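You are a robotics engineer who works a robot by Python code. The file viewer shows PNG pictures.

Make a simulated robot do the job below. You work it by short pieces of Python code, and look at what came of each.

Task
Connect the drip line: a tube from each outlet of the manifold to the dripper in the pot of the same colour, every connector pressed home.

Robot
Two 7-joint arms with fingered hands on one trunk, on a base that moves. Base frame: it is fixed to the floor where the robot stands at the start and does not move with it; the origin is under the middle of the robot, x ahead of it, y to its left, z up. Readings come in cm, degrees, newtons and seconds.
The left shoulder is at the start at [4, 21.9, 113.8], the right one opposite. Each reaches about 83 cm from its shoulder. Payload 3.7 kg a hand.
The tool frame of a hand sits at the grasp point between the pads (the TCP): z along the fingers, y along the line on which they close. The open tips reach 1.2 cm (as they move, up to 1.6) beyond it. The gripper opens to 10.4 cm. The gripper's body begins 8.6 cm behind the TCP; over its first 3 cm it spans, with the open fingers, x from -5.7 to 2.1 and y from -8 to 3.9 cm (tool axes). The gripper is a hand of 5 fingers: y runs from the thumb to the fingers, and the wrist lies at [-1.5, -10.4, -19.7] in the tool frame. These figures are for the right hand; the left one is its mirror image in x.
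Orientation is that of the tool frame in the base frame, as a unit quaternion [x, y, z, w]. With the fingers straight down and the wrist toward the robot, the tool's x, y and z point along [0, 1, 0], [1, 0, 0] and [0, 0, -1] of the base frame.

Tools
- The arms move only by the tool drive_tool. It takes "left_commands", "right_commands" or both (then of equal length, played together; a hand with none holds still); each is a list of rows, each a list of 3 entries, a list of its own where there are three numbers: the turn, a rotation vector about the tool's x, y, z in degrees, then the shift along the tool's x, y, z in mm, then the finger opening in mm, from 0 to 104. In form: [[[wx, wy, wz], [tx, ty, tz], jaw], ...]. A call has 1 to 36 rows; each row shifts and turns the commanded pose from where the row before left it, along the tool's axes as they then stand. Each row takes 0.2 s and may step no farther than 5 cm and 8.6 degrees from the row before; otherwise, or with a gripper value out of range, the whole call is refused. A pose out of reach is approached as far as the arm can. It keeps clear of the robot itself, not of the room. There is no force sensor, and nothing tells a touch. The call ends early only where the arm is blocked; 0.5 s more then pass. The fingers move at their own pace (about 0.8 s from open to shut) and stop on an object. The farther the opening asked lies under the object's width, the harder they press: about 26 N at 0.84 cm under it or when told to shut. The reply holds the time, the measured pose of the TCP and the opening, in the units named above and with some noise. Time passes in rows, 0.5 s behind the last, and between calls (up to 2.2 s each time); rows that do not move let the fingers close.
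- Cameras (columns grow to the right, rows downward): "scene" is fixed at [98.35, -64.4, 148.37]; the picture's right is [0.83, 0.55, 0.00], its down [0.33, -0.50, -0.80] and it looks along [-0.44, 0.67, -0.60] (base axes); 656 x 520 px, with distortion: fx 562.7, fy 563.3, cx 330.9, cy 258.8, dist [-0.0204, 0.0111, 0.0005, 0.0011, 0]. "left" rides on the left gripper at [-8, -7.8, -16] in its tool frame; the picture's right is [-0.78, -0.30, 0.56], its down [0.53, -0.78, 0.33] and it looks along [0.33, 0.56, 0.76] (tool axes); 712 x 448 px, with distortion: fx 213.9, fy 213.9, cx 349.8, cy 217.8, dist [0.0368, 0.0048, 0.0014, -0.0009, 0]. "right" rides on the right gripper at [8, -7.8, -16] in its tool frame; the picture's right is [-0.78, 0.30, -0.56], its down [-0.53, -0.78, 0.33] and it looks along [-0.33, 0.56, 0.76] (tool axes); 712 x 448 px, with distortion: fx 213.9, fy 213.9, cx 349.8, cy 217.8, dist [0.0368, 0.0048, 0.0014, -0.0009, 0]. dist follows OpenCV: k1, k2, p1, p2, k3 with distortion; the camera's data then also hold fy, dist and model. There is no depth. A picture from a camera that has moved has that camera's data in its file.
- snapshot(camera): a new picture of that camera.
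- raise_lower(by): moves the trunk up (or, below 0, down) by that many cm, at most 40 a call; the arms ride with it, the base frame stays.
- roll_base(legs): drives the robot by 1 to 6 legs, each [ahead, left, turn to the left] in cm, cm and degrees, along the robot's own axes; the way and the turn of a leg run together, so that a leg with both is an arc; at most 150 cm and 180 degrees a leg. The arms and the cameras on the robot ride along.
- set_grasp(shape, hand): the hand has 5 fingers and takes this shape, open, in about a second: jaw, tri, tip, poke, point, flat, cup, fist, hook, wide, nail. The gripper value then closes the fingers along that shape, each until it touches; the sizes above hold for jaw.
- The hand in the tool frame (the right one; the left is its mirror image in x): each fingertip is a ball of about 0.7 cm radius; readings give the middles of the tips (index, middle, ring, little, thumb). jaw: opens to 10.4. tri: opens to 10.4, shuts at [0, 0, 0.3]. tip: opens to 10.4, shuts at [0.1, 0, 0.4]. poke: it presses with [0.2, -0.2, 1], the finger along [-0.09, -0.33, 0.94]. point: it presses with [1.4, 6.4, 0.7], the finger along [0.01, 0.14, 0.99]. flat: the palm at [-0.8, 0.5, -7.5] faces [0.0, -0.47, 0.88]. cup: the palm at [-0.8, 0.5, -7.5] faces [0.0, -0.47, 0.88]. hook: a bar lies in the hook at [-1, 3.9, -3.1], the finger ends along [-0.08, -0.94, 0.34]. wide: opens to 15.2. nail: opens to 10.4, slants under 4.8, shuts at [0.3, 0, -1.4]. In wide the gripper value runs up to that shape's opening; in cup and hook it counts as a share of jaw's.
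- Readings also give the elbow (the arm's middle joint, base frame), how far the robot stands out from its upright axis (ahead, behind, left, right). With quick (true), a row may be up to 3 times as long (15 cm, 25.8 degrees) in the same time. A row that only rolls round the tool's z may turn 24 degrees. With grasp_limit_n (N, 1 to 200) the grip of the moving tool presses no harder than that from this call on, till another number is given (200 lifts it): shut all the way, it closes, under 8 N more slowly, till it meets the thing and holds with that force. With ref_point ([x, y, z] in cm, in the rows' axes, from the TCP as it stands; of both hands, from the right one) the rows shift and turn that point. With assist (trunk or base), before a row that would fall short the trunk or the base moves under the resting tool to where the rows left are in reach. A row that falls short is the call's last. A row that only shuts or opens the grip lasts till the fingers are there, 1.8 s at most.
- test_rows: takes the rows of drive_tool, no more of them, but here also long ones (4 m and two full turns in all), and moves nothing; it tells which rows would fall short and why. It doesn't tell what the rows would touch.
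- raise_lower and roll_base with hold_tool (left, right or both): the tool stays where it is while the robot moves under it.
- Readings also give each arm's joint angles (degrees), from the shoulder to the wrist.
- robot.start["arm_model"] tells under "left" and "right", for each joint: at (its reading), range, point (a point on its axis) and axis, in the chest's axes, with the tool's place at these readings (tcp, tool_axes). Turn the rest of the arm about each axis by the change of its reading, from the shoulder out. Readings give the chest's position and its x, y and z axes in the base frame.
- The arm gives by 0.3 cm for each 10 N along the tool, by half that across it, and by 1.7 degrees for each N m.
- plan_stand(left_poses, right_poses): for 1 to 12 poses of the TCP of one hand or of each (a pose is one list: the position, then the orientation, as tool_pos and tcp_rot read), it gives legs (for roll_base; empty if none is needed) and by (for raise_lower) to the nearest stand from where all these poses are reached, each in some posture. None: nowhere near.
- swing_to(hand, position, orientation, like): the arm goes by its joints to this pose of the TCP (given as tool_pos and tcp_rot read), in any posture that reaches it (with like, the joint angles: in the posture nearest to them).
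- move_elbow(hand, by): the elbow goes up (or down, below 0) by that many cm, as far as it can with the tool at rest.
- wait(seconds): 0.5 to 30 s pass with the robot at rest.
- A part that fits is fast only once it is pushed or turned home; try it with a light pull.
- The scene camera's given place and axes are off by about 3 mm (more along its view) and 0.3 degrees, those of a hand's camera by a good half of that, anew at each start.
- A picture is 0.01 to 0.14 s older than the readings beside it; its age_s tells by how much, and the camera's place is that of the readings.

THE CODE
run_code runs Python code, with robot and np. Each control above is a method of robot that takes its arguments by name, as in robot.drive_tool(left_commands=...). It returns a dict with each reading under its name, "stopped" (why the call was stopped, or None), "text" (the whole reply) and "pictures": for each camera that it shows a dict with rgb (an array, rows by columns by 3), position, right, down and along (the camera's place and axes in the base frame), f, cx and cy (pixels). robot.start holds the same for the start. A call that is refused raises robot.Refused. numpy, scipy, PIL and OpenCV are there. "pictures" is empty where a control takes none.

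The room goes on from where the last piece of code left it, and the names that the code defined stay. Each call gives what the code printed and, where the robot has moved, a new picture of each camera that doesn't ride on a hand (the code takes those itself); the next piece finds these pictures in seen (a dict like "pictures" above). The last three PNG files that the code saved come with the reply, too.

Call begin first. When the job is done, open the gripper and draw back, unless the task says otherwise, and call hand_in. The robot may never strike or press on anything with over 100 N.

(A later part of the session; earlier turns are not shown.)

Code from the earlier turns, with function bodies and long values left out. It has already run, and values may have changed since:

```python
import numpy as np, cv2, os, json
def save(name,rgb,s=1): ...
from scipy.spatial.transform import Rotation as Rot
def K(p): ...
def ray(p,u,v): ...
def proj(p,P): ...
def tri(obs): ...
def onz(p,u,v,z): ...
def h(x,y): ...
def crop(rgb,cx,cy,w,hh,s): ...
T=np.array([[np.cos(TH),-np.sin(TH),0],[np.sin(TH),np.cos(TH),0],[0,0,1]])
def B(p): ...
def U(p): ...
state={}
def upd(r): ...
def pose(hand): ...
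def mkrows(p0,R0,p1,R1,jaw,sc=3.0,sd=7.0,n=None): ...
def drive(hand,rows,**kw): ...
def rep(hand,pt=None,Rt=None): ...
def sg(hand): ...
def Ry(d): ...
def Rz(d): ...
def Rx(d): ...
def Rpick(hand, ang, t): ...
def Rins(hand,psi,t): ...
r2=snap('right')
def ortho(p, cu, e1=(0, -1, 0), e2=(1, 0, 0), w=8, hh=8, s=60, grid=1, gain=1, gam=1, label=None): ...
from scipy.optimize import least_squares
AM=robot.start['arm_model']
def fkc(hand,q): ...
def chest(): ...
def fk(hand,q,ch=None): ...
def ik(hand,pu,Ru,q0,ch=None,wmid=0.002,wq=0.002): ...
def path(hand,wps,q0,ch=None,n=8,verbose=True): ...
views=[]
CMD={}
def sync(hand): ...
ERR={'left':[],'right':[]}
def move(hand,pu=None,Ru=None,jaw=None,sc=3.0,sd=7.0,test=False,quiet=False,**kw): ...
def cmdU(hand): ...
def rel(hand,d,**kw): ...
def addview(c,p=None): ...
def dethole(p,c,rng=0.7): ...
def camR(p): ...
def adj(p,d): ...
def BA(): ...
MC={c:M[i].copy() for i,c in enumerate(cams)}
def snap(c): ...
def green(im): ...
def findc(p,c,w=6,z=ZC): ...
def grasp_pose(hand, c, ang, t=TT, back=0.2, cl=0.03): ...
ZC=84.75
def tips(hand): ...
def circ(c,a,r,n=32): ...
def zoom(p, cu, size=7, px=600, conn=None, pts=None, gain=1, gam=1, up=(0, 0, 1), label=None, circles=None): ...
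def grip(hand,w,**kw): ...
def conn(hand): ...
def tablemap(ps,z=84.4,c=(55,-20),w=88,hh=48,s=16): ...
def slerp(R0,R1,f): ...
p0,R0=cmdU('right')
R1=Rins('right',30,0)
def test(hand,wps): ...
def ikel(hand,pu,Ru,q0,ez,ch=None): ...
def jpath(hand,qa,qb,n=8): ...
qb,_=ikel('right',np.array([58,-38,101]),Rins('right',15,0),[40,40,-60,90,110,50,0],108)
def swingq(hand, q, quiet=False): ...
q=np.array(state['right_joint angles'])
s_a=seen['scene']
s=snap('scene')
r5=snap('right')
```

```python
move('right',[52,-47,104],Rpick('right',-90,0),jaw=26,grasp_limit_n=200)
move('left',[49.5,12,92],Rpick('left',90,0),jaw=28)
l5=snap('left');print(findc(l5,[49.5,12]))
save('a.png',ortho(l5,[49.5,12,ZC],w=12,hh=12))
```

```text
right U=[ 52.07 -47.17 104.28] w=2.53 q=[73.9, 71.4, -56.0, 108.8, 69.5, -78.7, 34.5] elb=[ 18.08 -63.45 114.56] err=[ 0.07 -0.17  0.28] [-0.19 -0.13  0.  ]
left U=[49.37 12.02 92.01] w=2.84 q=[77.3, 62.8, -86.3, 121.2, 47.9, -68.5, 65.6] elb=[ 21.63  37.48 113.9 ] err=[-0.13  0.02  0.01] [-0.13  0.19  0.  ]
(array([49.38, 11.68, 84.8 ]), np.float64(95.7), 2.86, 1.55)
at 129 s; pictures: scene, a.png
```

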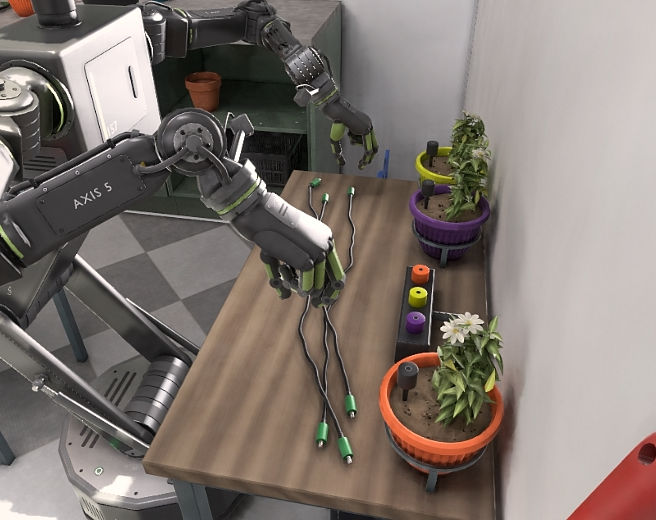

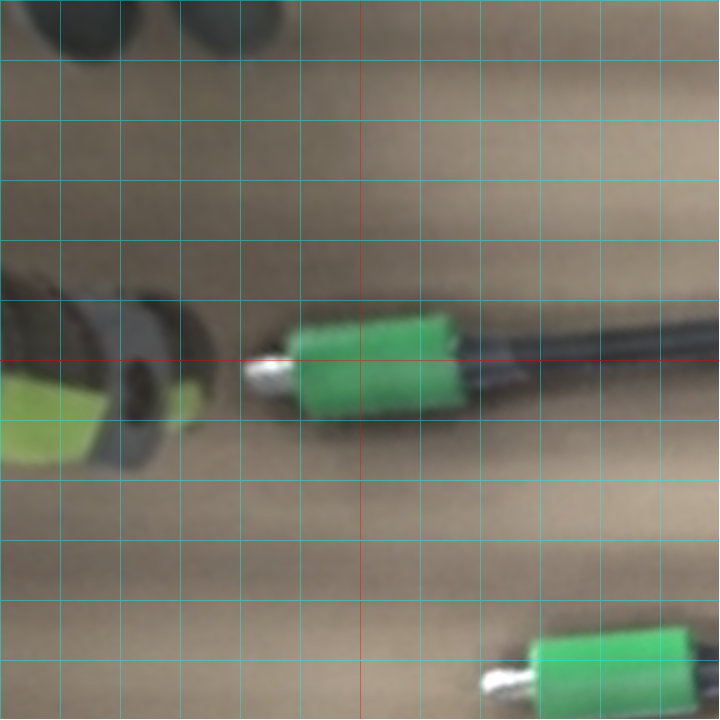

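```python
# camera pose in the tool frame, averaged over the views taken so far
CT={}
for hd in('left','right'):
    ps=[];rs=[]
    for v in views:
        if v['cam']==hd and 'meas' in v:
            p,Rm=v['meas'];ps.append(Rm.T@(v['position']-p));rs.append(Rm.T@camR(v))
    if not ps: continue
    CT[hd]=(np.mean(ps,0),Rot.from_matrix(rs).mean().as_matrix());print(hd,CT[hd])
def nomcam(hd):
    k=sg(hd);al=np.array([-0.33*k,0.56,0.76]);return al
Rl=CT['left'][1];Mx=np.diag([-1,1,1.])
CT['left']=(np.array([-8,-7.8,-16.]),Rl);CT['right']=(np.array([8,-7.8,-16.]),Mx@Rl@Mx)
print(CT['right'])
def toolcam(q,hd=None):
    # same picture, posed in a frame where table-frame coordinates = tool coordinates
    hd=hd or q['cam'];p,Rc=CT[hd];o=dict(q);o['position']=T@p;o['right'],o['down'],o['along']=(T@Rc).T
    return adj(o,MC[hd])
def inhand_view(q,label=None,s=70,z0=0,gain=1.3):
    return ortho(toolcam(q),[0,0,z0],e1=(1,0,0),e2=(0,0,-1),w=5.5,hh=4.5,s=s,grid=0.5,label=label,gain=gain)
def gcent(q):
    m=green(q['rgb']);yy,xx=np.mgrid[:448,:712];u0=proj(toolcam(q),B([0,0,0]))
    m&=np.hypot(xx-u0[0],yy-u0[1])<26
    return np.round([xx[m].mean(),yy[m].mean()],2),int(m.sum())
p,Rm=grasp_pose('left',[49.42,11.7,ZC],95,t=0,back=0.05);p[2]=85.2
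move('left',p+[0,0,1],Rm,sc=2);move('left',p,Rm,sc=.5)
ims=[inhand_view(snap('left'),'open')]
grip('left',0,grasp_limit_n=4);q=snap('left');ims.append(inhand_view(q,'shut'));print(gcent(q))
rel('left',[0,0,1.5],sc=.75)
for k in range(6):
    q=snap('left');ims.append(inhand_view(q,str(state['clock'])));print(state['clock'],state['left_width'],gcent(q))
    if k<5: upd(robot.wait(seconds=6))
save('a.png',np.vstack([np.hstack(ims[:4]),np.hstack(ims[4:])]))
```

```text
left (array([ -8.  ,  -7.71, -16.06]), array([[-0.78,  0.53,  0.33],
       [-0.3 , -0.78,  0.56],
       [ 0.56,  0.33,  0.76]]))
(array([  8. ,  -7.8, -16. ]), array([[-0.78, -0.53, -0.33],
       [ 0.3 , -0.78,  0.56],
       [-0.56,  0.33,  0.76]]))
left U=[49.24 11.72 86.28] w=2.84 q=[69.7, 59.3, -89.5, 118.5, 36.2, -67.4, 75.8] elb=[ 22.45  36.54 111.29] err=[-0.19  0.07  0.08] [ 0.13 -0.19 -0.01]
left U=[49.3  11.75 85.38] w=2.84 q=[68.6, 59.0, -89.8, 117.8, 34.9, -66.6, 76.3] elb=[ 22.23  36.33 111.09] err=[-0.12  0.1   0.18] [ 0.13 -0.19 -0.01]
left w 1.04 [[-0.93, 1.0, 0.41], [0.94, 0.96, 0.39], [-0.01, -1.42, 0.36]]
(array([357.82, 258.18]), 411)
left U=[49.17 11.87 86.82] w=0.88 q=[70.1, 59.6, -88.7, 118.9, 37.1, -68.1, 75.1] elb=[ 22.33  36.51 111.67] err=[-0.26  0.22  0.12] [ 0.13 -0.19 -0.01]
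133.1 0.88 (array([358.6 , 258.06]), 377)
139.1 0.96 (array([358.33, 257.98]), 390)
145.1 0.79 (array([359.28, 257.43]), 362)
151.1 0.64 (array([358.8 , 257.98]), 352)
157.2 0.67 (array([359., 258.]), 348)
163.2 0.67 (array([358.99, 257.99]), 352)
at 163 s; pictures: scene, a.png
```

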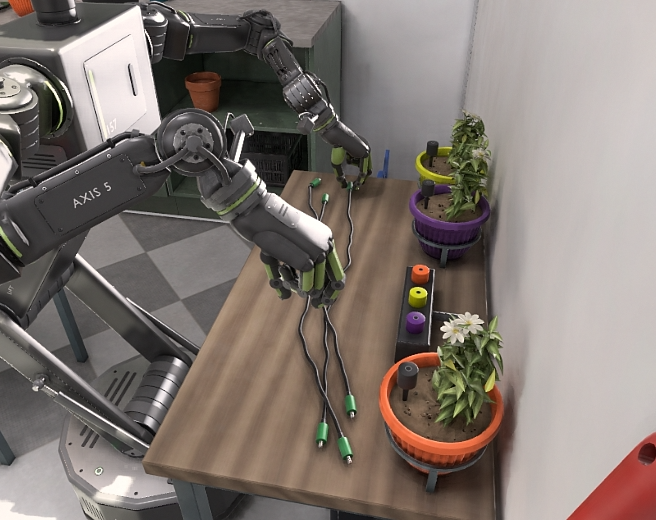

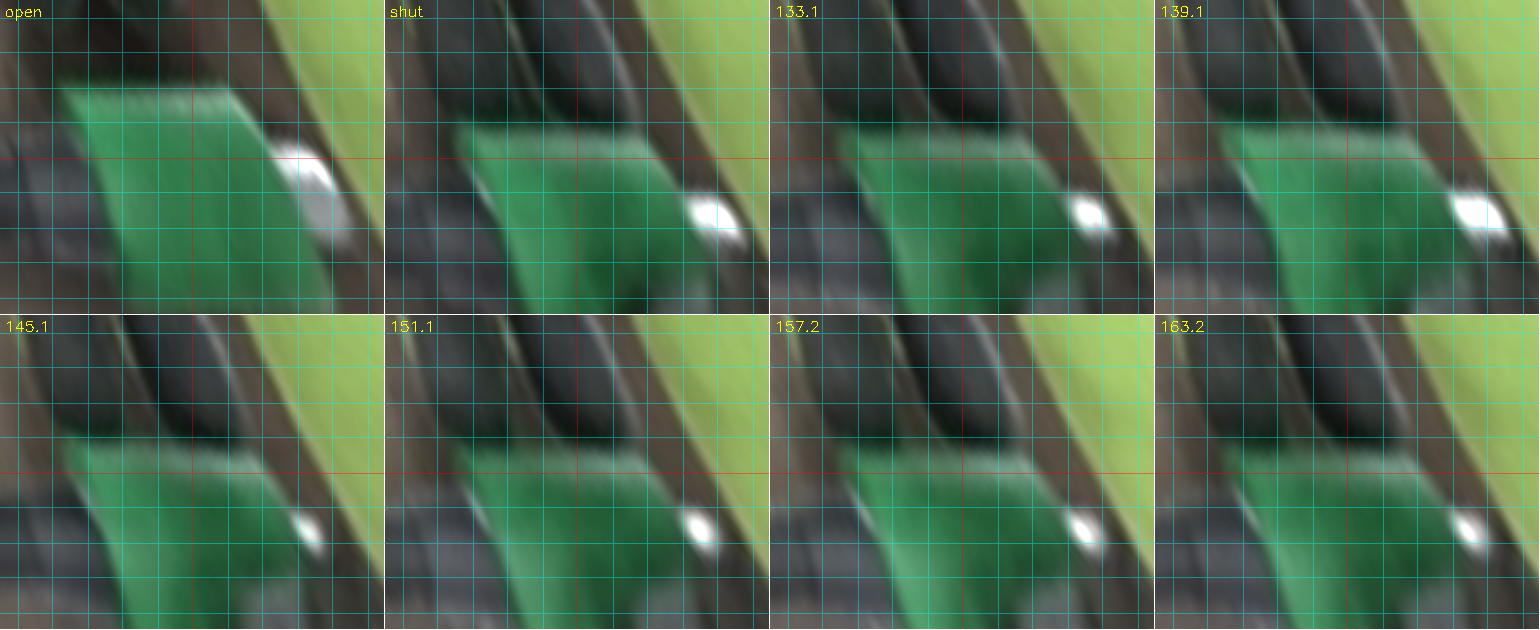

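```python
def ihv(q,label=None,px=380,conn=None,gain=1.3):
    return zoom(toolcam(q),[0,0,0.4],size=5,px=px,up=(-sg(q['cam'])*-1,0,0),gain=gain,label=label,conn=conn)
ims=[]
def log(hd,tag):
    q=snap(hd);ims.append(ihv(q,f"{tag} {state['clock']}"));print(tag,state['clock'],state[hd+'_width'],gcent(q),np.array(state[hd+'_fingertips'])[[0,1,4]].tolist())
def sheet(ims,n=4,name='a.png'):
    ims=list(ims)
    while len(ims)%n: ims.append(ims[0]*0)
    save(name,np.vstack([np.hstack(ims[i:i+n]) for i in range(0,len(ims),n)]))
log('left','4N')
for k in range(3):
    for j in range(2):
        rel('left',[0,-1,1.5],sc=.4,quiet=True);rel('left',[0,1,-1.5],sc=.4,quiet=True)
    log('left','moved')
for F in (10,18):
    grip('left',0,grasp_limit_n=F)
    for k in range(2):
        upd(robot.wait(seconds=3));log('left',f'{F}N')
sheet(ims)
```

```text
4N 163.2 0.67 (array([358.97, 257.95]), 349) [[-0.87, 1.19, 0.47], [0.91, 0.99, 0.51], [-0.05, -1.42, 0.31]]
moved 168.7 0.66 (array([359.03, 257.97]), 354) [[-0.87, 1.19, 0.47], [0.91, 0.99, 0.51], [-0.05, -1.42, 0.31]]
moved 174.3 0.72 (array([358.89, 258.44]), 367) [[-0.89, 1.07, 0.33], [0.91, 0.99, 0.51], [-0.05, -1.42, 0.31]]
moved 179.7 0.81 (array([359.36, 257.78]), 376) [[-0.89, 1.07, 0.33], [0.9, 1.01, 0.38], [-0.11, -1.33, 0.25]]
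left w 0.86 [[-0.8, 1.01, 0.43], [0.84, 0.97, 0.34], [-0.01, -1.3, 0.27]]
10N 183.3 0.82 (array([358.7 , 257.94]), 350) [[-0.8, 1.01, 0.43], [0.84, 0.97, 0.34], [-0.01, -1.3, 0.27]]
10N 186.3 0.82 (array([358.64, 257.98]), 356) [[-0.8, 1.01, 0.43], [0.84, 0.97, 0.34], [-0.01, -1.3, 0.27]]
left w 0.55 [[-0.73, 0.49, 0.14], [0.9, 0.37, 0.2], [0.02, -0.18, -0.11]]
18N 190.0 0.0 (array([368.13, 260.89]), 257) [[-0.8, 0.41, 0.39], [1.22, -0.05, 0.03], [0.09, -0.01, 0.1]]
18N 193.0 0.0 (array([368.09, 260.99]), 253) [[-0.8, 0.41, 0.39], [1.22, -0.05, 0.03], [0.09, -0.01, 0.1]]
at 193 s; pictures: scene, a.png
```

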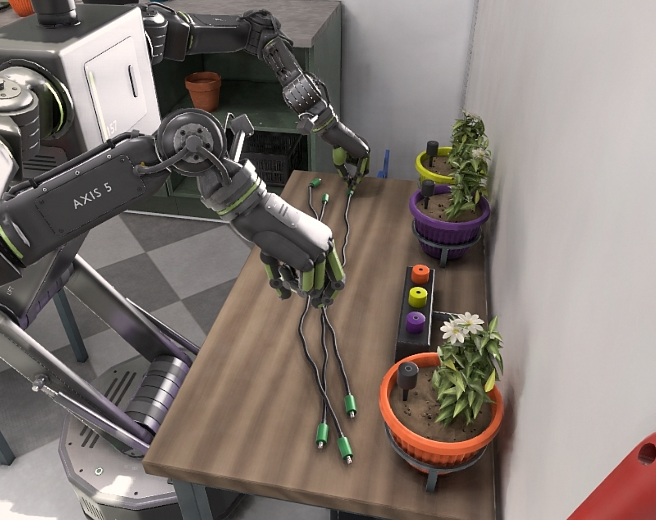

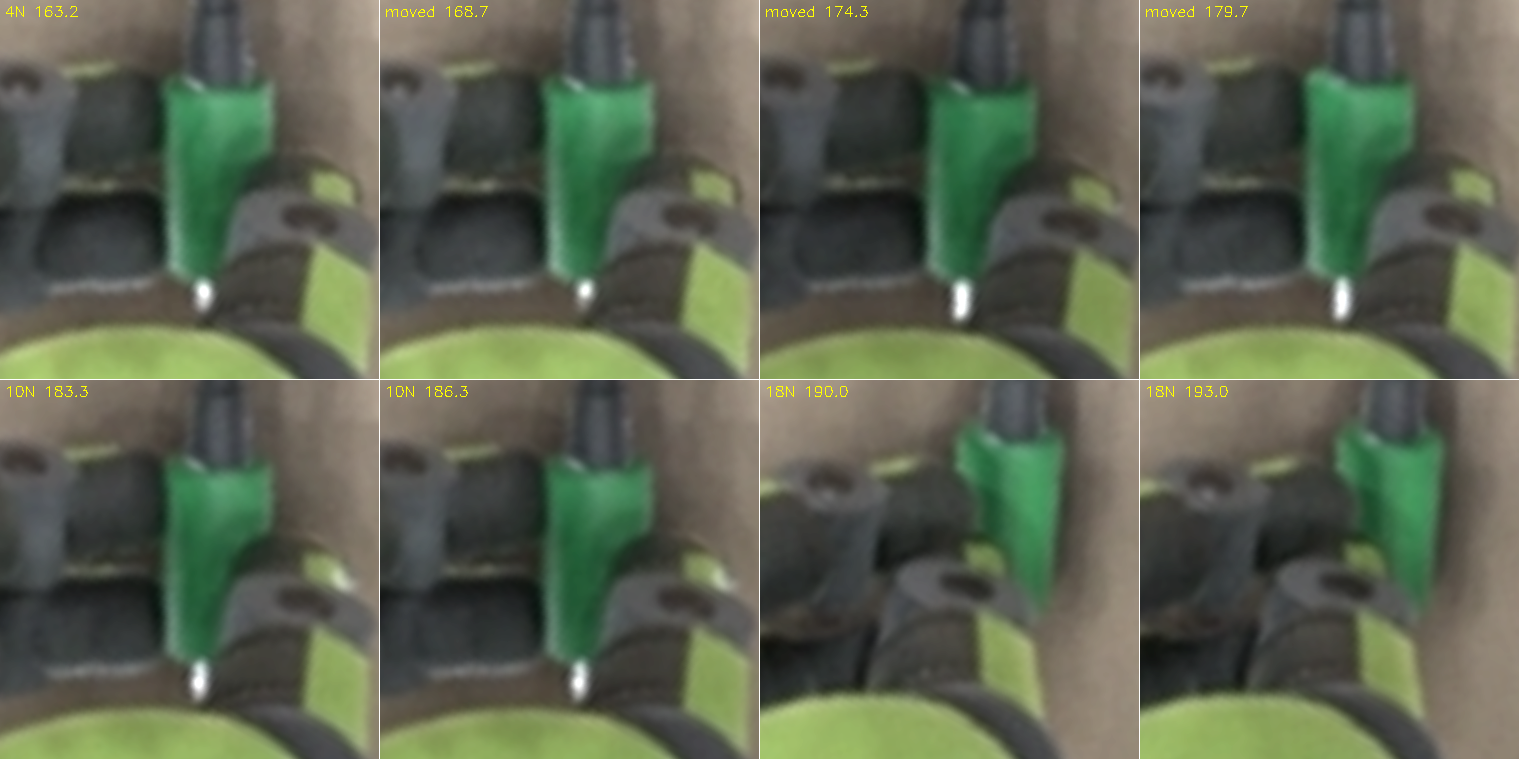

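```python
grip('left',28,grasp_limit_n=200)
move('left',[49.5,12,92],Rpick('left',90,0))
upd(robot.set_grasp(shape='nail',hand='left'));grip('left',26)
l5=snap('left');c,an,_,_=findc(l5,[49.5,12]);print(c,an)
save('b.png',ortho(l5,[49.5,12,ZC],w=12,hh=12))
```

```text
left w 2.82 [[-0.88, 2.11, 0.37], [0.88, 2.14, 0.42], [0.0, -2.24, 0.33]]
left U=[49.28 12.27 91.9 ] w=2.85 q=[76.5, 63.2, -85.8, 121.4, 47.3, -68.2, 65.8] elb=[ 21.36  37.48 113.95] err=[-0.22  0.27 -0.1 ] [-0.19 -0.13  0.16]
left w 2.48 [[-0.26, 1.9, -1.42], [0.89, -0.46, -4.65], [-0.25, -2.01, -1.48]]
[49.28 11.83 84.8 ] -90.0
at 198 s; pictures: scene, b.png
```

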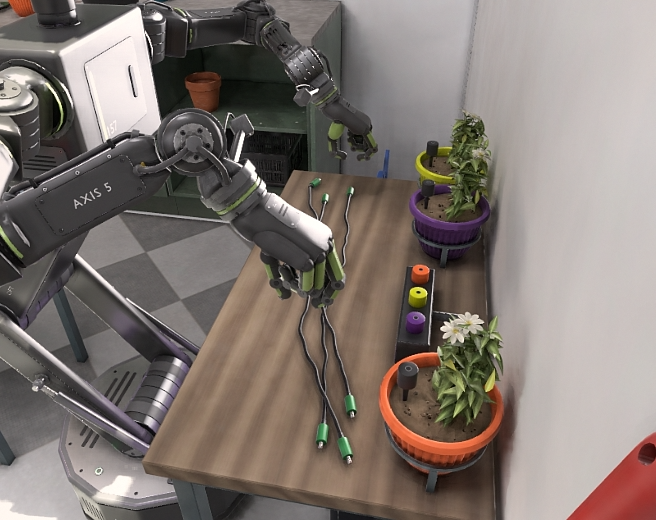

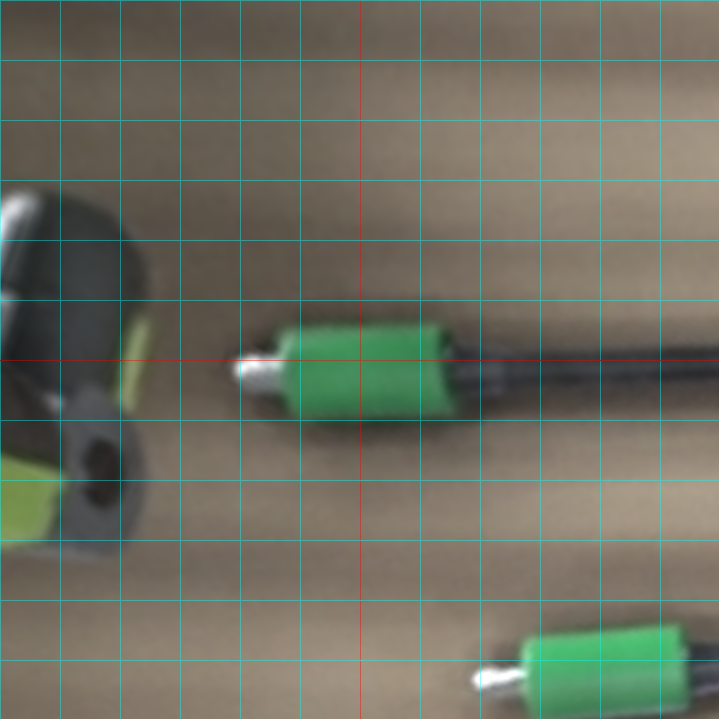

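```python
Rm=Rpick('left',91,15);pc=np.array([-0.25,0,-1.45])
c=np.array([49.45,11.7,84.8])
p=c-Rm@pc
move('left',p+[0,0,2],Rm,sc=2);move('left',p+[0,0,.4],Rm,sc=.8)
for k in range(4):
    rel('left',[0,0,-0.15],quiet=True);print(cmdU('left')[0],U(pose('left')[0]),(U(pose('left')[0])+Rm@pc),state['left_joint angles'])
ims=[]
def ihv(q,label=None,px=380,conn=None,gain=1.3,size=6):
    return zoom(toolcam(q),[0,0,0.0],size=size,px=px,up=(sg(q['cam']),0,0),gain=gain,label=label,conn=conn)
def log(hd,tag):
    q=snap(hd);ims.append(ihv(q,f"{tag} {state['clock']}"));print(tag,state['clock'],state[hd+'_width'],gcent(q),np.array(state[hd+'_fingertips'])[[0,1,4]].tolist())
log('left','open')
grip('left',0,grasp_limit_n=5);log('left','shut')
rel('left',[0,0,1.6],sc=.8);log('left','lift')
for F in (10,18,26):
    grip('left',0,grasp_limit_n=F)
    upd(robot.wait(seconds=3));log('left',f'{F}N')
upd(robot.wait(seconds=10));log('left',f'{F}N')
sheet(ims)
```

```text
left U=[49.1  12.48 85.57] w=2.54 q=[72.4, 53.0, -93.9, 117.9, 31.7, -79.5, 70.2] elb=[ 25.4   34.32 111.14] err=[-0.34  0.16  0.11] [-0.04 -0.02 -0.04]
left U=[49.19 12.43 83.97] w=2.54 q=[72.4, 52.3, -96.4, 116.6, 30.2, -77.7, 71.9] elb=[ 25.46  34.09 110.62] err=[-0.25  0.11  0.11] [-0.05 -0.   -0.13]
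[49.44 12.32 83.71] [49.26 12.6  83.83] [49.27 11.98 85.17] [72.1, 52.3, -96.5, 116.3, 29.9, -77.4, 71.9]
[49.44 12.32 83.56] [49.12 12.46 83.74] [49.13 11.84 85.08] [72.0, 52.2, -96.5, 116.3, 29.8, -77.4, 72.0]
[49.44 12.32 83.41] [49.18 12.41 83.4 ] [49.19 11.79 84.74] [71.8, 52.2, -96.6, 116.2, 29.6, -77.3, 72.1]
[49.44 12.32 83.26] [49.36 12.33 83.48] [49.37 11.72 84.82] [71.6, 52.1, -96.5, 116.1, 29.3, -77.3, 72.3]
open 201.9 2.57 (array([347.53, 253.54]), 414) [[-0.3, 2.07, -1.44], [0.89, -0.46, -4.65], [-0.12, -2.03, -1.48]]
left w 1.01 [[-0.45, 1.17, -1.4], [0.77, -0.41, -5.32], [-0.33, -1.44, -1.45]]
shut 203.4 1.01 (array([348.4 , 252.15]), 360) [[-0.45, 1.17, -1.4], [0.77, -0.41, -5.32], [-0.33, -1.44, -1.45]]
left U=[49.25 12.47 84.95] w=0.92 q=[73.0, 52.8, -95.4, 117.5, 31.3, -78.6, 71.1] elb=[ 25.56  34.28 111.16] err=[-0.19  0.15  0.09] [-0.12  0.1  -0.21]
lift 204.3 0.92 (array([348.74, 252.49]), 352) [[-0.32, 1.16, -1.3], [0.77, -0.44, -5.46], [-0.33, -1.44, -1.45]]
left w 0.96 [[-0.38, 1.1, -1.47], [0.75, -0.28, -5.64], [-0.33, -1.44, -1.45]]
10N 208.0 0.95 (array([348.47, 252.11]), 351) [[-0.38, 1.1, -1.47], [0.75, -0.28, -5.64], [-0.33, -1.44, -1.45]]
left w 0.84 [[-0.33, 1.05, -1.4], [0.76, -0.32, -5.79], [-0.33, -1.44, -1.45]]
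18N 211.6 0.83 (array([349.26, 252.7 ]), 353) [[-0.33, 1.05, -1.4], [0.76, -0.32, -5.79], [-0.33, -1.44, -1.45]]
left w 0.78 [[-0.33, 1.05, -1.4], [0.76, -0.32, -5.79], [-0.33, -1.3, -1.47]]
26N 214.9 0.78 (array([349.06, 252.2 ]), 350) [[-0.25, 0.98, -1.37], [0.76, -0.32, -5.79], [-0.33, -1.3, -1.47]]
26N 224.9 0.8 (array([348.85, 252.55]), 344) [[-0.25, 0.98, -1.37], [0.76, -0.32, -5.79], [-0.33, -1.3, -1.47]]
at 225 s; pictures: scene, a.png
```

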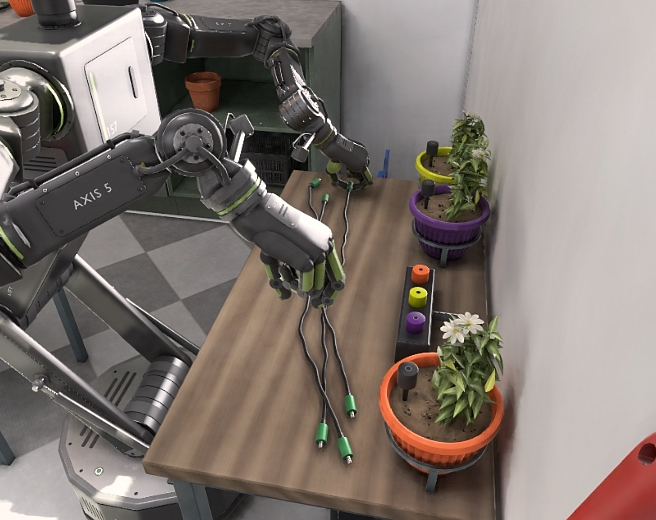

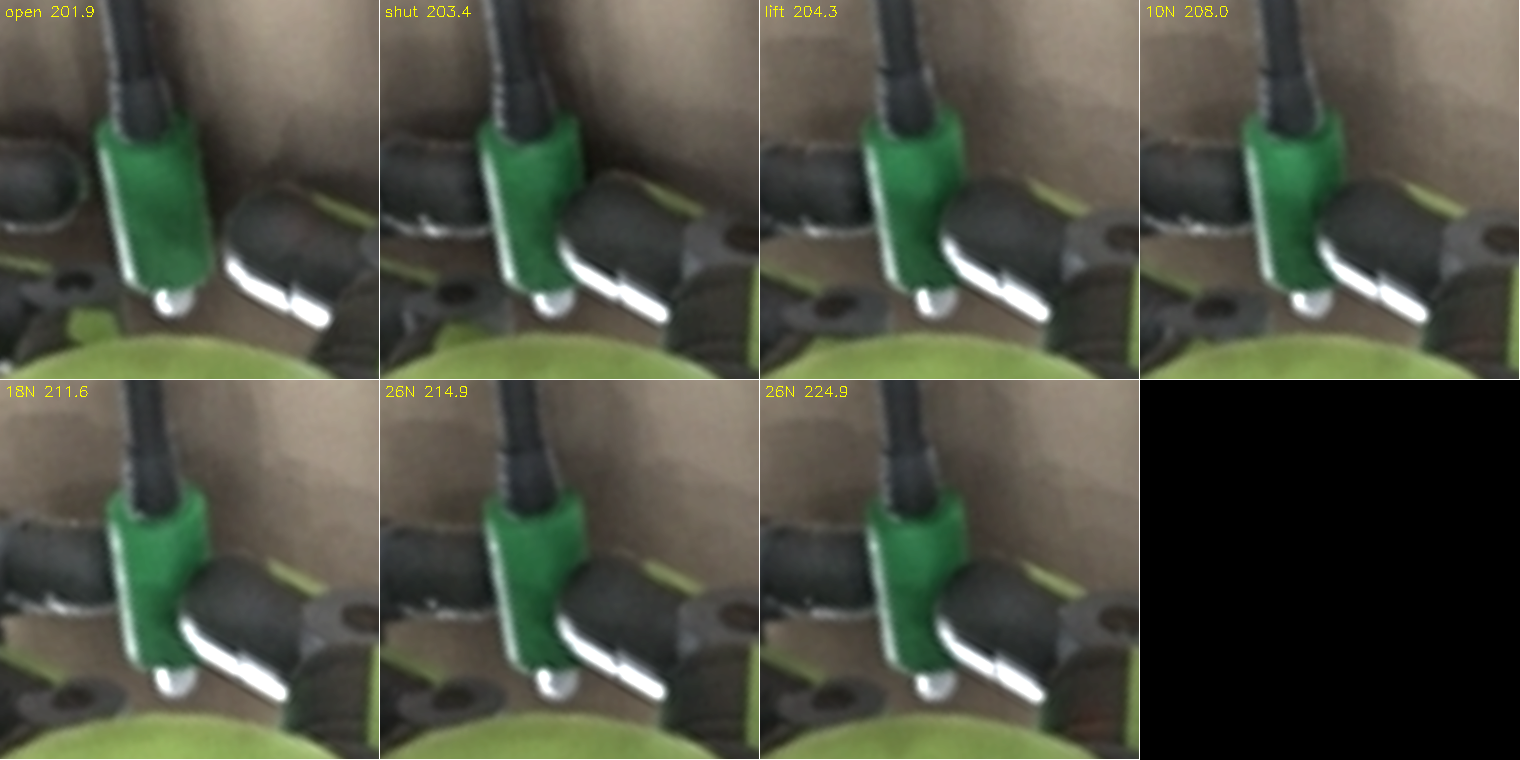

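```python
rel('left',[0,0,-1.5],sc=.8);grip('left',26,grasp_limit_n=200);rel('left',[0,0,6],sc=2)
move('left',[48,6,104],Rpick('left',90,0))
upd(robot.set_grasp(shape='nail',hand='right'));grip('right',26)
TT=28
move('right',[55,-51,96],Rpick('right',-80,10))
r5=snap('right');c,an,_,_=findc(r5,[58.5,-47]);print(c,an,findc(snap('scene'),[58.5,-47]) if False else '')
save('b.png',ortho(r5,[56,-50,ZC],w=20,hh=16,s=50))
```

```text
left U=[49.16 12.49 83.52] w=0.85 q=[71.2, 52.2, -95.9, 116.1, 29.3, -77.4, 71.8] elb=[ 25.96  33.75 110.43] err=[-0.28  0.17  0.16] [-0.05 -0.   -0.13]
left w 3.0 [[-0.22, 1.96, -1.52], [0.81, -0.37, -4.83], [-0.19, -2.24, -1.52]]
left U=[49.31 12.53 89.41] w=2.59 q=[77.9, 54.3, -92.7, 120.5, 37.5, -82.2, 68.0] elb=[ 25.49  34.75 113.1 ] err=[-0.13  0.21  0.05] [-0.06  0.01 -0.23]
left U=[ 47.65   6.17 104.04] w=2.58 q=[91.6, 53.3, -77.5, 124.6, 64.1, -88.0, 69.1] elb=[ 26.44  34.63 118.1 ] err=[-0.35  0.17  0.04] [ 0.06  0.32 -0.16]
right w 2.5 [[0.33, 1.96, -1.41], [-0.97, -0.39, -4.72], [0.24, -2.13, -1.49]]
right U=[ 55.11 -50.99  96.27] w=2.5 q=[63.5, 70.9, -60.6, 101.8, 61.0, -63.5, 19.4] elb=[ 17.79 -63.16 113.45] err=[0.11 0.01 0.27] [-0.24 -0.14 -0.08]
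[ 58.49 -47.15  84.8 ] 106.6
at 234 s; pictures: scene, b.png
```

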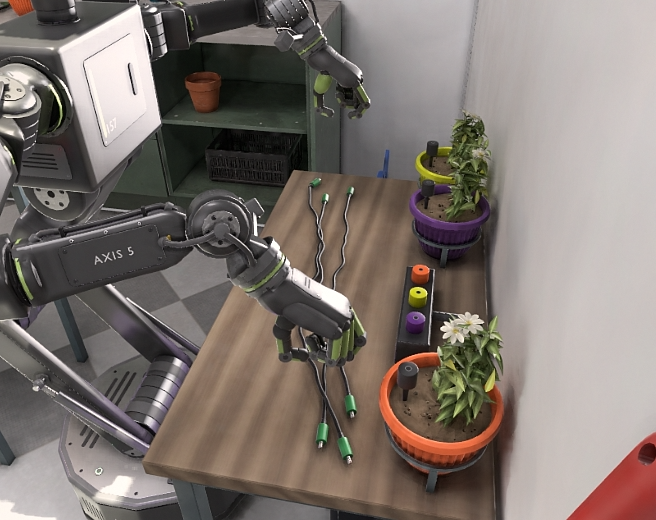

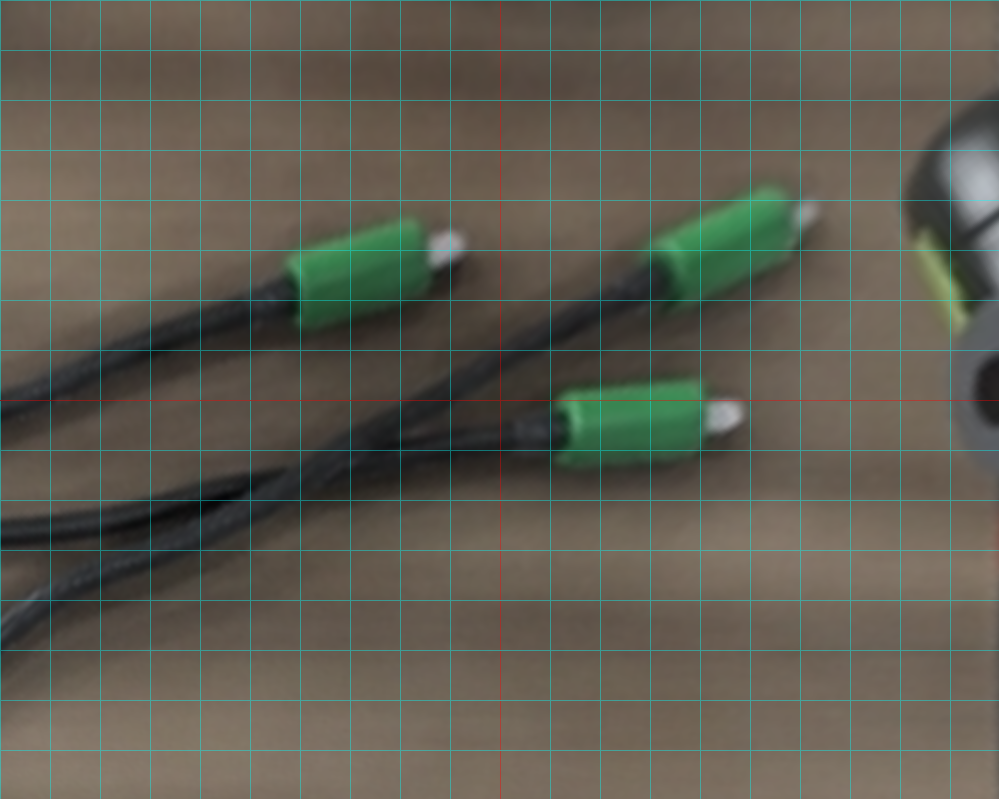

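```python
r2c=adj(r2,MC['right'])
print(findc(r5,[58.9,-54.6]))
ims=[]
for z in (87.5,88.5,89.5):
    ims.append(np.vstack([ortho(p,[68,-51.2,z],w=20,hh=16,s=25,grid=1,label=str(z)) for p in (r2c,snap('scene'))]))
save('a.png',np.hstack(ims))
```

```text
(array([ 59.01, -54.45,  84.8 ]), np.float64(115.2), 3.08, 1.51)
at 234 s; pictures: a.png
```

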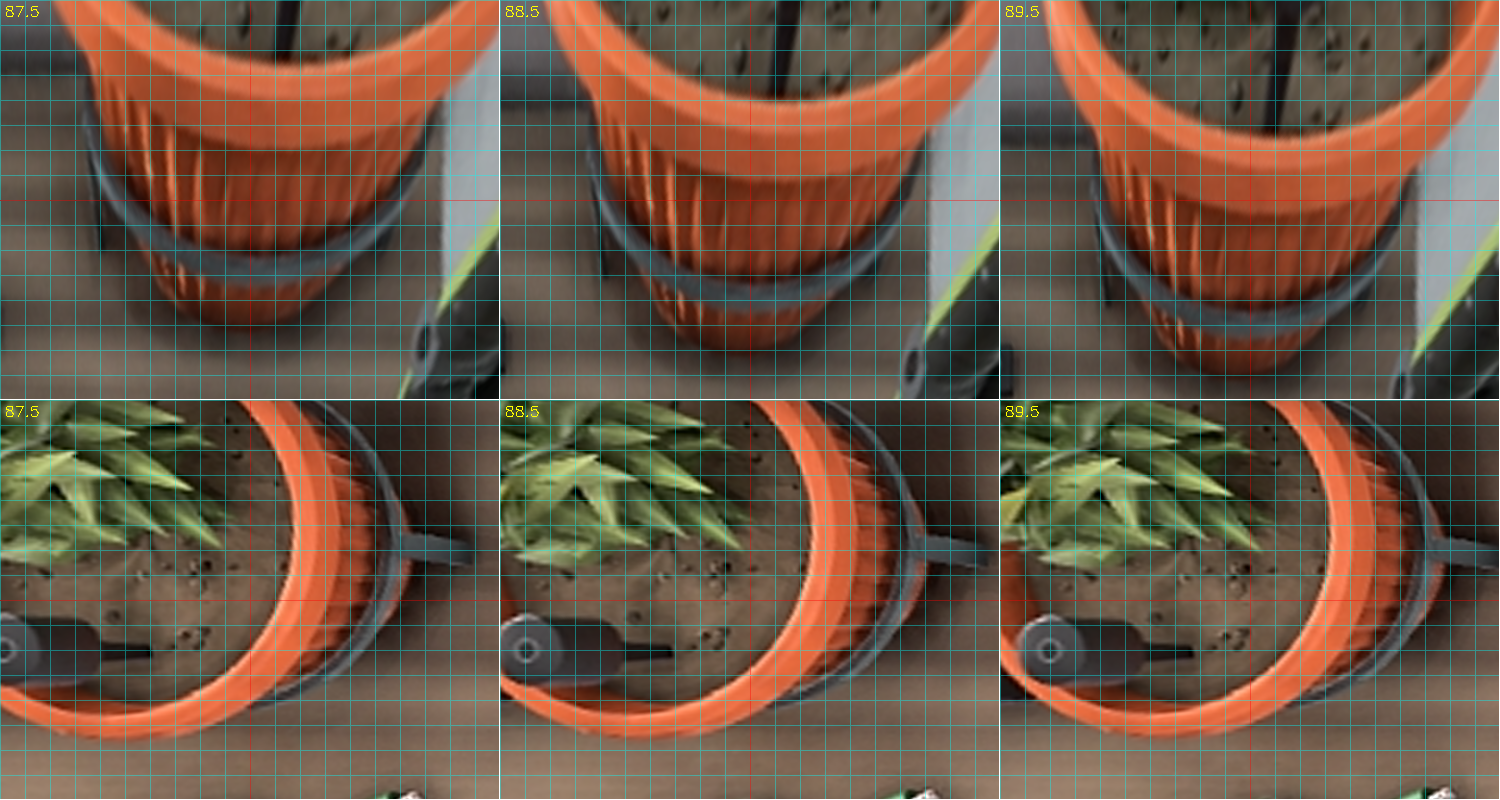

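```python
s=snap('scene');p,Rm=cmdU('right')
q=snap('right')
a=ortho(s,p+Rm@[-0.5,0,-4],e1=Rm[:,1],e2=-Rm[:,2],w=16,hh=16,s=45,gain=1.5)
b=ortho(toolcam(q),[0.6,0,-4],e1=(0,1,0),e2=(0,0,-1),w=16,hh=16,s=45,gain=1.5)
save('a.png',np.hstack([a,b]))
```

```text
at 234 s; pictures: a.png
```

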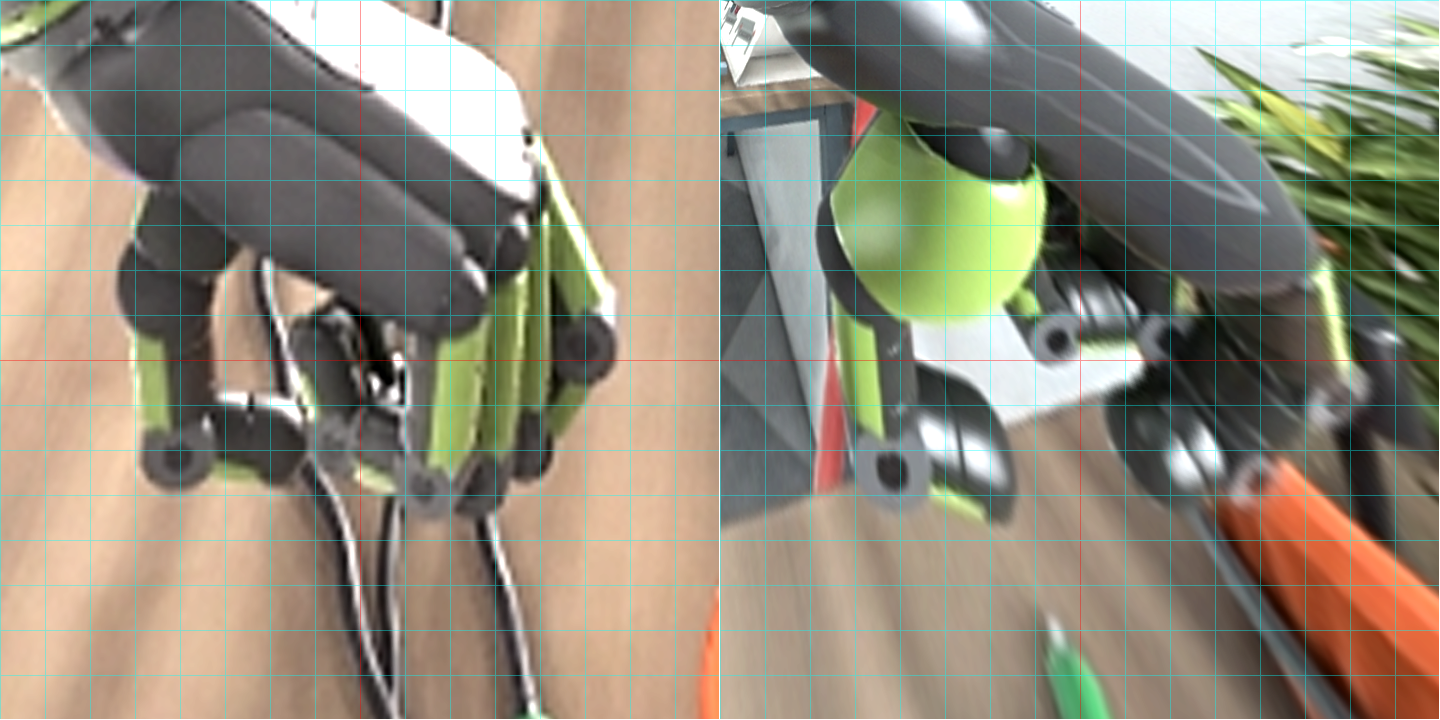

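```python
PC={'right':np.array([0.28,-0.05,-1.45]),'left':np.array([-0.28,-0.05,-1.45])}
def bias(hand,n=4): return U(np.mean(ERR[hand][-n:],0)[:3])
def pick_pose(hand,c,ang,t=TT,back=0.05,zc=84.72):
    Rm=Rpick(hand,ang,t);a=np.array([np.cos(np.radians(ang)),np.sin(np.radians(ang)),0])
    return np.array([c[0],c[1],zc])-a*back-Rm@PC[hand],Rm
c=np.array([59.0,-54.5,ZC])
p,Rm=pick_pose('right',c,-61)
test('right',[(p+[-2,0,6],Rm),(p,Rm),(p+[-5,4,12],Rm),([62,-30,100],Rins('right',10,TT)),([65,-22.3,92],Rins('right',10,TT))])
move('right',p+[-2.5,0,8],Rm,jaw=24)
move('right',p+[-2,0,3],Rm,sc=2)
move('right',p+[0,0,2.2],Rm,sc=1)
q=snap('right');s=snap('scene');print(bias('right'))
a=np.array([np.cos(np.radians(-64)),np.sin(np.radians(-64)),0])
save('a.png',np.hstack([zoom(x,c+[0,0,1],size=14,px=700,conn=(c,a),pts=tips('right')[[0,2]],gain=1.3) for x in (q,s)]))
```

```text
28 every row is in reach
right U=[ 57.   -55.46  91.97] w=2.45 q=[58.0, 72.6, -64.8, 98.0, 53.7, -47.1, -3.4] elb=[ 16.21 -63.41 112.7 ] err=[ 0.03 -0.22  0.4 ] [-0.4   0.01  0.15]
right U=[ 57.59 -55.41  86.81] w=2.45 q=[53.1, 69.4, -66.2, 93.5, 48.7, -41.2, -0.9] elb=[ 17.33 -62.78 111.16] err=[ 0.12 -0.16  0.24] [-0.23  0.19  0.16]
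right U=[ 59.55 -55.35  86.27] w=2.44 q=[54.1, 65.5, -66.3, 88.1, 49.6, -40.7, -3.6] elb=[ 19.04 -61.75 109.92] err=[ 0.08 -0.1   0.5 ] [-0.2   0.02  0.09]
[ 0.08 -0.12  0.35]
at 238 s; pictures: scene, a.png
```

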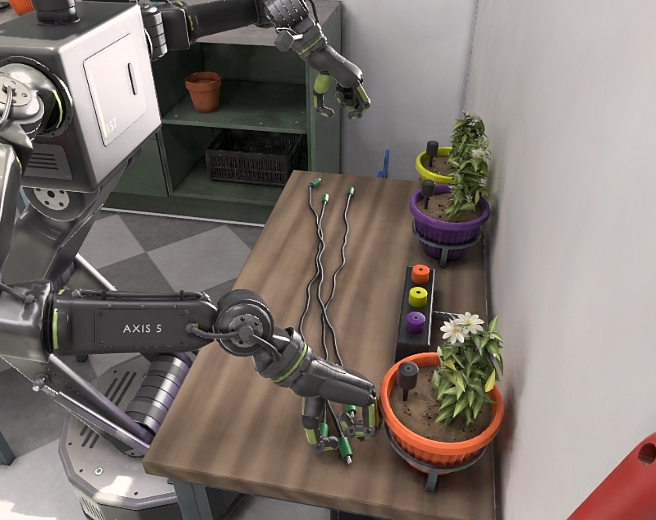

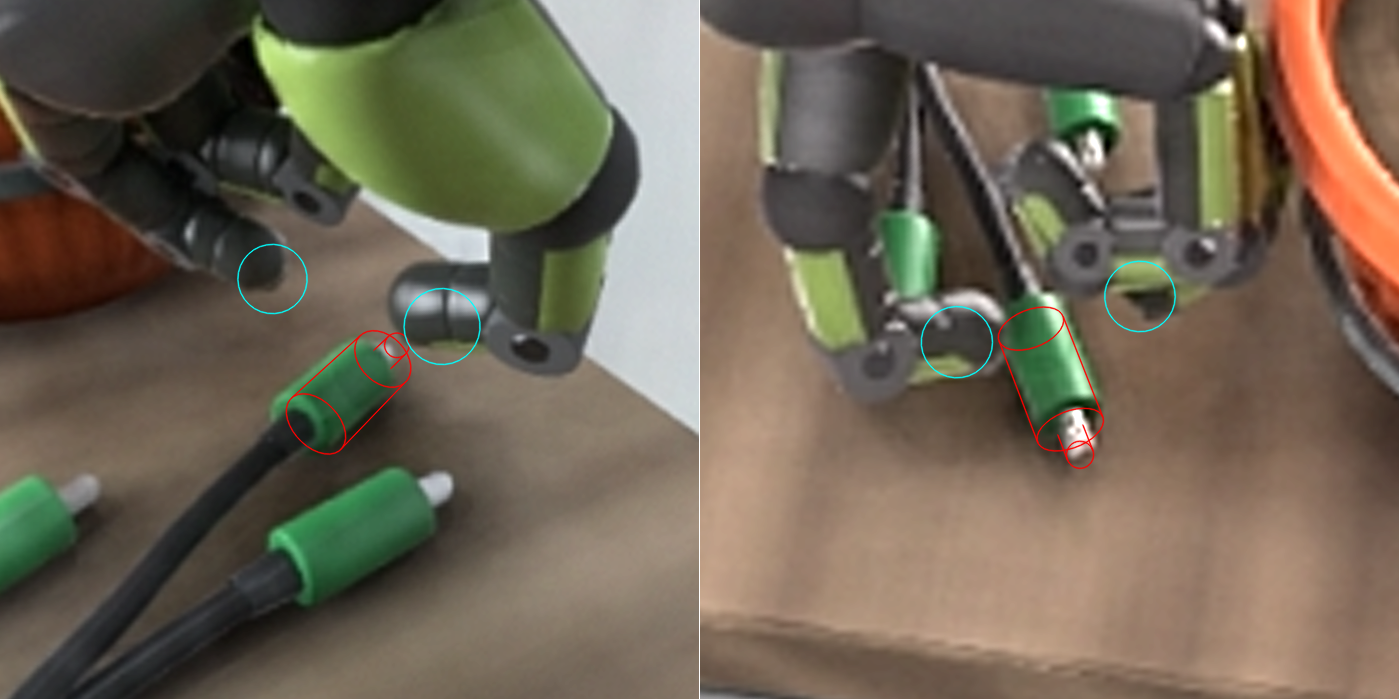

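```python
from scipy.optimize import minimize
def vcam(p,cu,up=(0,0,1)):
    o=U(p['position']);d=np.array(cu)-o;D=np.linalg.norm(d);d/=D
    e1=np.cross(d,up);e1/=np.linalg.norm(e1);e2=np.cross(e1,d);return o,d,D,e1,e2
def gedges(p,cu,size=5,s=40):
    o,d,D,e1,e2=vcam(p,cu,(0.11,0.07,1));im=ortho(p,cu,e1,e2,size,size,s,grid=0).astype(np.float32)
    r,g,b=im[...,0],im[...,1],im[...,2]
    G=cv2.GaussianBlur(g-r-0.8*np.maximum(0,r-b-0.12*g),(0,0),1.2)   # sleeve greenness
    m0=green(im)
    if m0.sum()<200: return None
    loc=cv2.dilate(np.where(m0,G,0).astype(np.float32),np.ones((15,15),np.uint8))
    m=((G>0.5*loc-2)&(loc>12)&(G>7)).astype(np.uint8)
    n,lab,st,cen=cv2.connectedComponentsWithStats(m)
    keep=[i for i in range(1,n) if st[i,4]>120 and np.hypot(*(cen[i]-size*s/2))<1.6*s]
    m=np.isin(lab,keep).astype(np.uint8)
    cs,_=cv2.findContours(m,cv2.RETR_EXTERNAL,cv2.CHAIN_APPROX_NONE)
    if not cs: return None
    E=np.vstack([c[:,0] for c in cs])[::2].astype(float);E=np.c_[(E[:,0]+.5)/s-size/2,-(E[:,1]+.5)/s+size/2]
    return (o,d,D,e1,e2),E
RS=0.69
def sdist(vc,E,c,a):
    o,d,D,e1,e2=vc
    P=np.vstack([circ(c-1.3*a,a,RS,24),circ(c+1.3*a,a,RS,24)])-o;z=P@d;Q=np.c_[P@e1/z*D,P@e2/z*D]
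    ang=np.linspace(0,2*np.pi,90,endpoint=False);N=np.c_[np.cos(ang),np.sin(ang)]
    ax=Q[24:].mean(0)-Q[:24].mean(0);ax/=np.linalg.norm(ax)+1e-9;N=np.vstack([N,[-ax[1],ax[0]],[ax[1],-ax[0]]])
    return (E@N.T-(Q@N.T).max(0)).max(1)
def fitc(ps,c0,a0,sp=0.5,sa=20,extra=None):
    c0=np.array(c0,float);a0=np.array(a0,float);G=[g for g in (gedges(p,c0) for p in ps) if g is not None]
    e=np.cross(a0,[.3,.5,.81]);e/=np.linalg.norm(e);f=np.cross(a0,e)
    def un(x):
        a=a0+np.radians(x[3]*20)*e+np.radians(x[4]*20)*f;return c0+x[:3],a/np.linalg.norm(a)
    def cost(x,sc):
        c,a=un(x);t=np.sum((x[:3]/sp)**2)+np.sum((x[3:]*20/sa)**2)
        for vc,E in G:
            d=sdist(vc,E,c,a)/sc;t+=np.sum(np.where(d>0,2*np.log1p(d*d/2),d*d/(1+d*d)))*0.5
        if extra: t+=extra(c,a)
        return t
    x=np.zeros(5)
    for sc in (0.2,0.1,0.06): x=minimize(cost,x,args=(sc,),method='BFGS',options={'eps':2e-3}).x
    return un(x)
cc,aa=fitc([q,s,r5],c,a);print(cc,aa,np.degrees(np.arctan2(aa[1],aa[0])))
def rebias(hand,n=4):
    e=np.mean(ERR[hand][-n:],0);p,Rm=CMD[hand];CMD[hand]=(p+e[:3],Rot.from_rotvec(e[3:]).as_matrix()@Rm);ERR[hand]=[x-e for x in ERR[hand][-n:]]
rebias('right')
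p,Rm=pick_pose('right',cc,-62)
move('right',p+[0,0,0.6],Rm,sc=.8);move('right',p,Rm,sc=.4)
q2=snap('right');s2=snap('scene')
save('a.png',np.hstack([zoom(x,cc,size=12,px=700,conn=(cc,aa),pts=tips('right')[[0,2]],gain=1.3) for x in (q2,s2)]))
```

```text
[ 58.93 -54.23  84.84] [ 0.44 -0.89 -0.09] -64.01006111055457
right U=[ 59.49 -55.    84.04] w=2.47 q=[54.2, 64.7, -69.4, 87.2, 46.3, -38.4, 1.1] elb=[ 19.4  -61.75 109.55] err=[ 0.1  -0.01 -0.13] [ 0.16 -0.12  0.05]
right U=[ 59.36 -55.09  83.66] w=2.49 q=[53.6, 64.6, -69.4, 86.9, 45.6, -37.8, 1.7] elb=[ 18.89 -61.34 109.19] err=[-0.03 -0.11  0.09] [ 0.32 -0.31 -0.04]
at 239 s; pictures: scene, a.png
```

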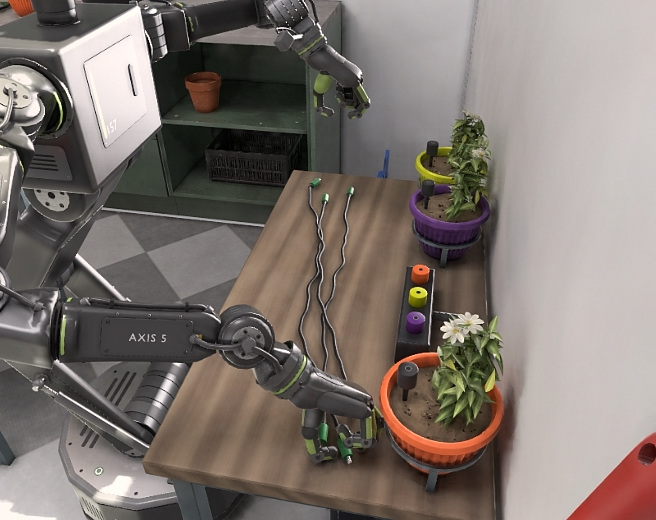

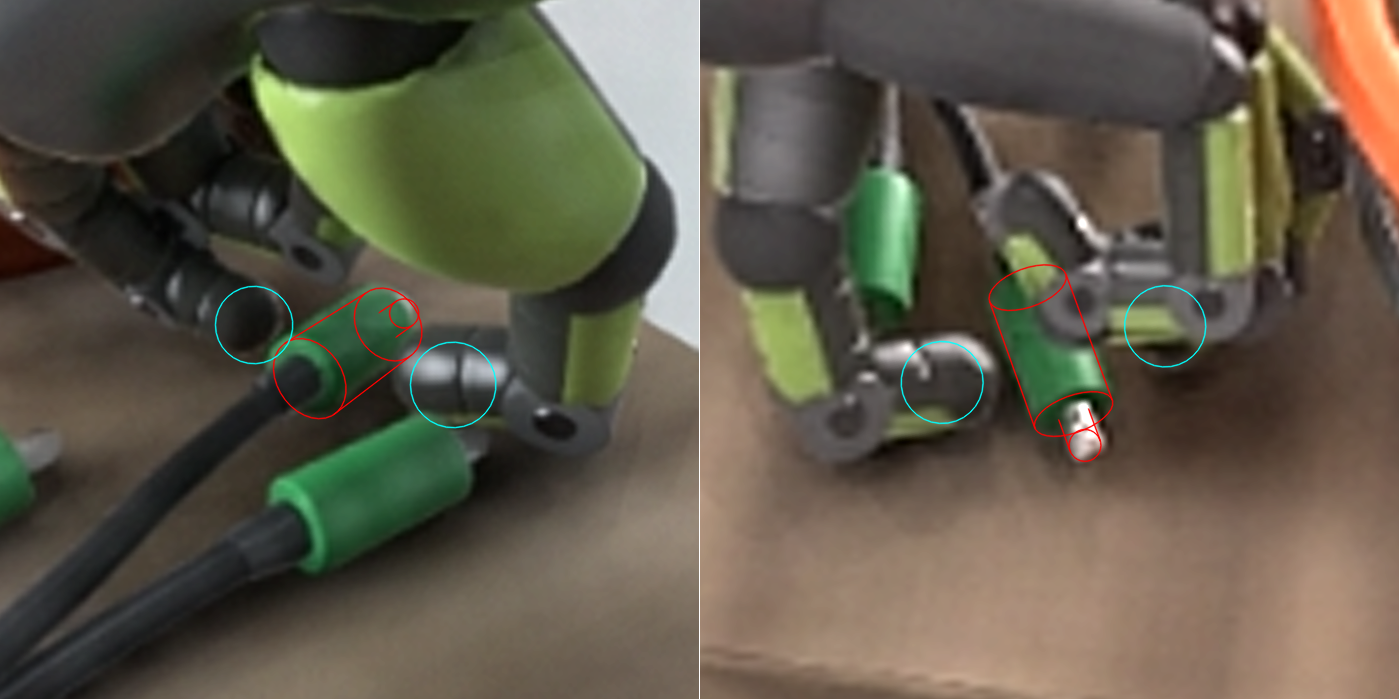

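```python
ims=[]
log('right','open')
grip('right',0,grasp_limit_n=5);log('right','shut')
rel('right',[-0.6,0,1.5],sc=.8);log('right','lift')
grip('right',0,grasp_limit_n=18);upd(robot.wait(seconds=1));log('right','18N')
sheet(ims)
```

```text
open 239.5 2.49 (array([338.97, 257.28]), 806) [[0.14, 2.01, -1.37], [-0.97, -0.39, -4.72], [0.25, -2.0, -1.49]]
right w 1.49 [[0.35, 1.33, -1.41], [-0.97, -0.39, -4.72], [0.24, -1.42, -1.47]]
shut 240.2 1.49 (array([338.56, 256.55]), 774) [[0.35, 1.33, -1.41], [-0.97, -0.39, -4.72], [0.24, -1.42, -1.47]]
right U=[ 58.57 -55.09  85.03] w=0.99 q=[54.2, 66.5, -68.8, 90.0, 46.4, -39.7, 1.8] elb=[ 18.48 -62.21 109.86] err=[-0.22 -0.11 -0.04] [ 0.17 -0.02 -0.23]
lift 241.2 0.99 (array([345.53, 252.68]), 443) [[0.27, 1.19, -1.33], [-0.88, -0.35, -5.29], [0.33, -1.41, -1.51]]
right w 0.8 [[0.3, 1.03, -1.26], [-0.9, -0.28, -5.69], [0.13, -1.36, -1.52]]
18N 242.9 0.77 (array([344.92, 253.37]), 447) [[0.3, 1.03, -1.26], [-0.93, -0.2, -5.82], [0.13, -1.36, -1.52]]
at 243 s; pictures: scene, a.png
```

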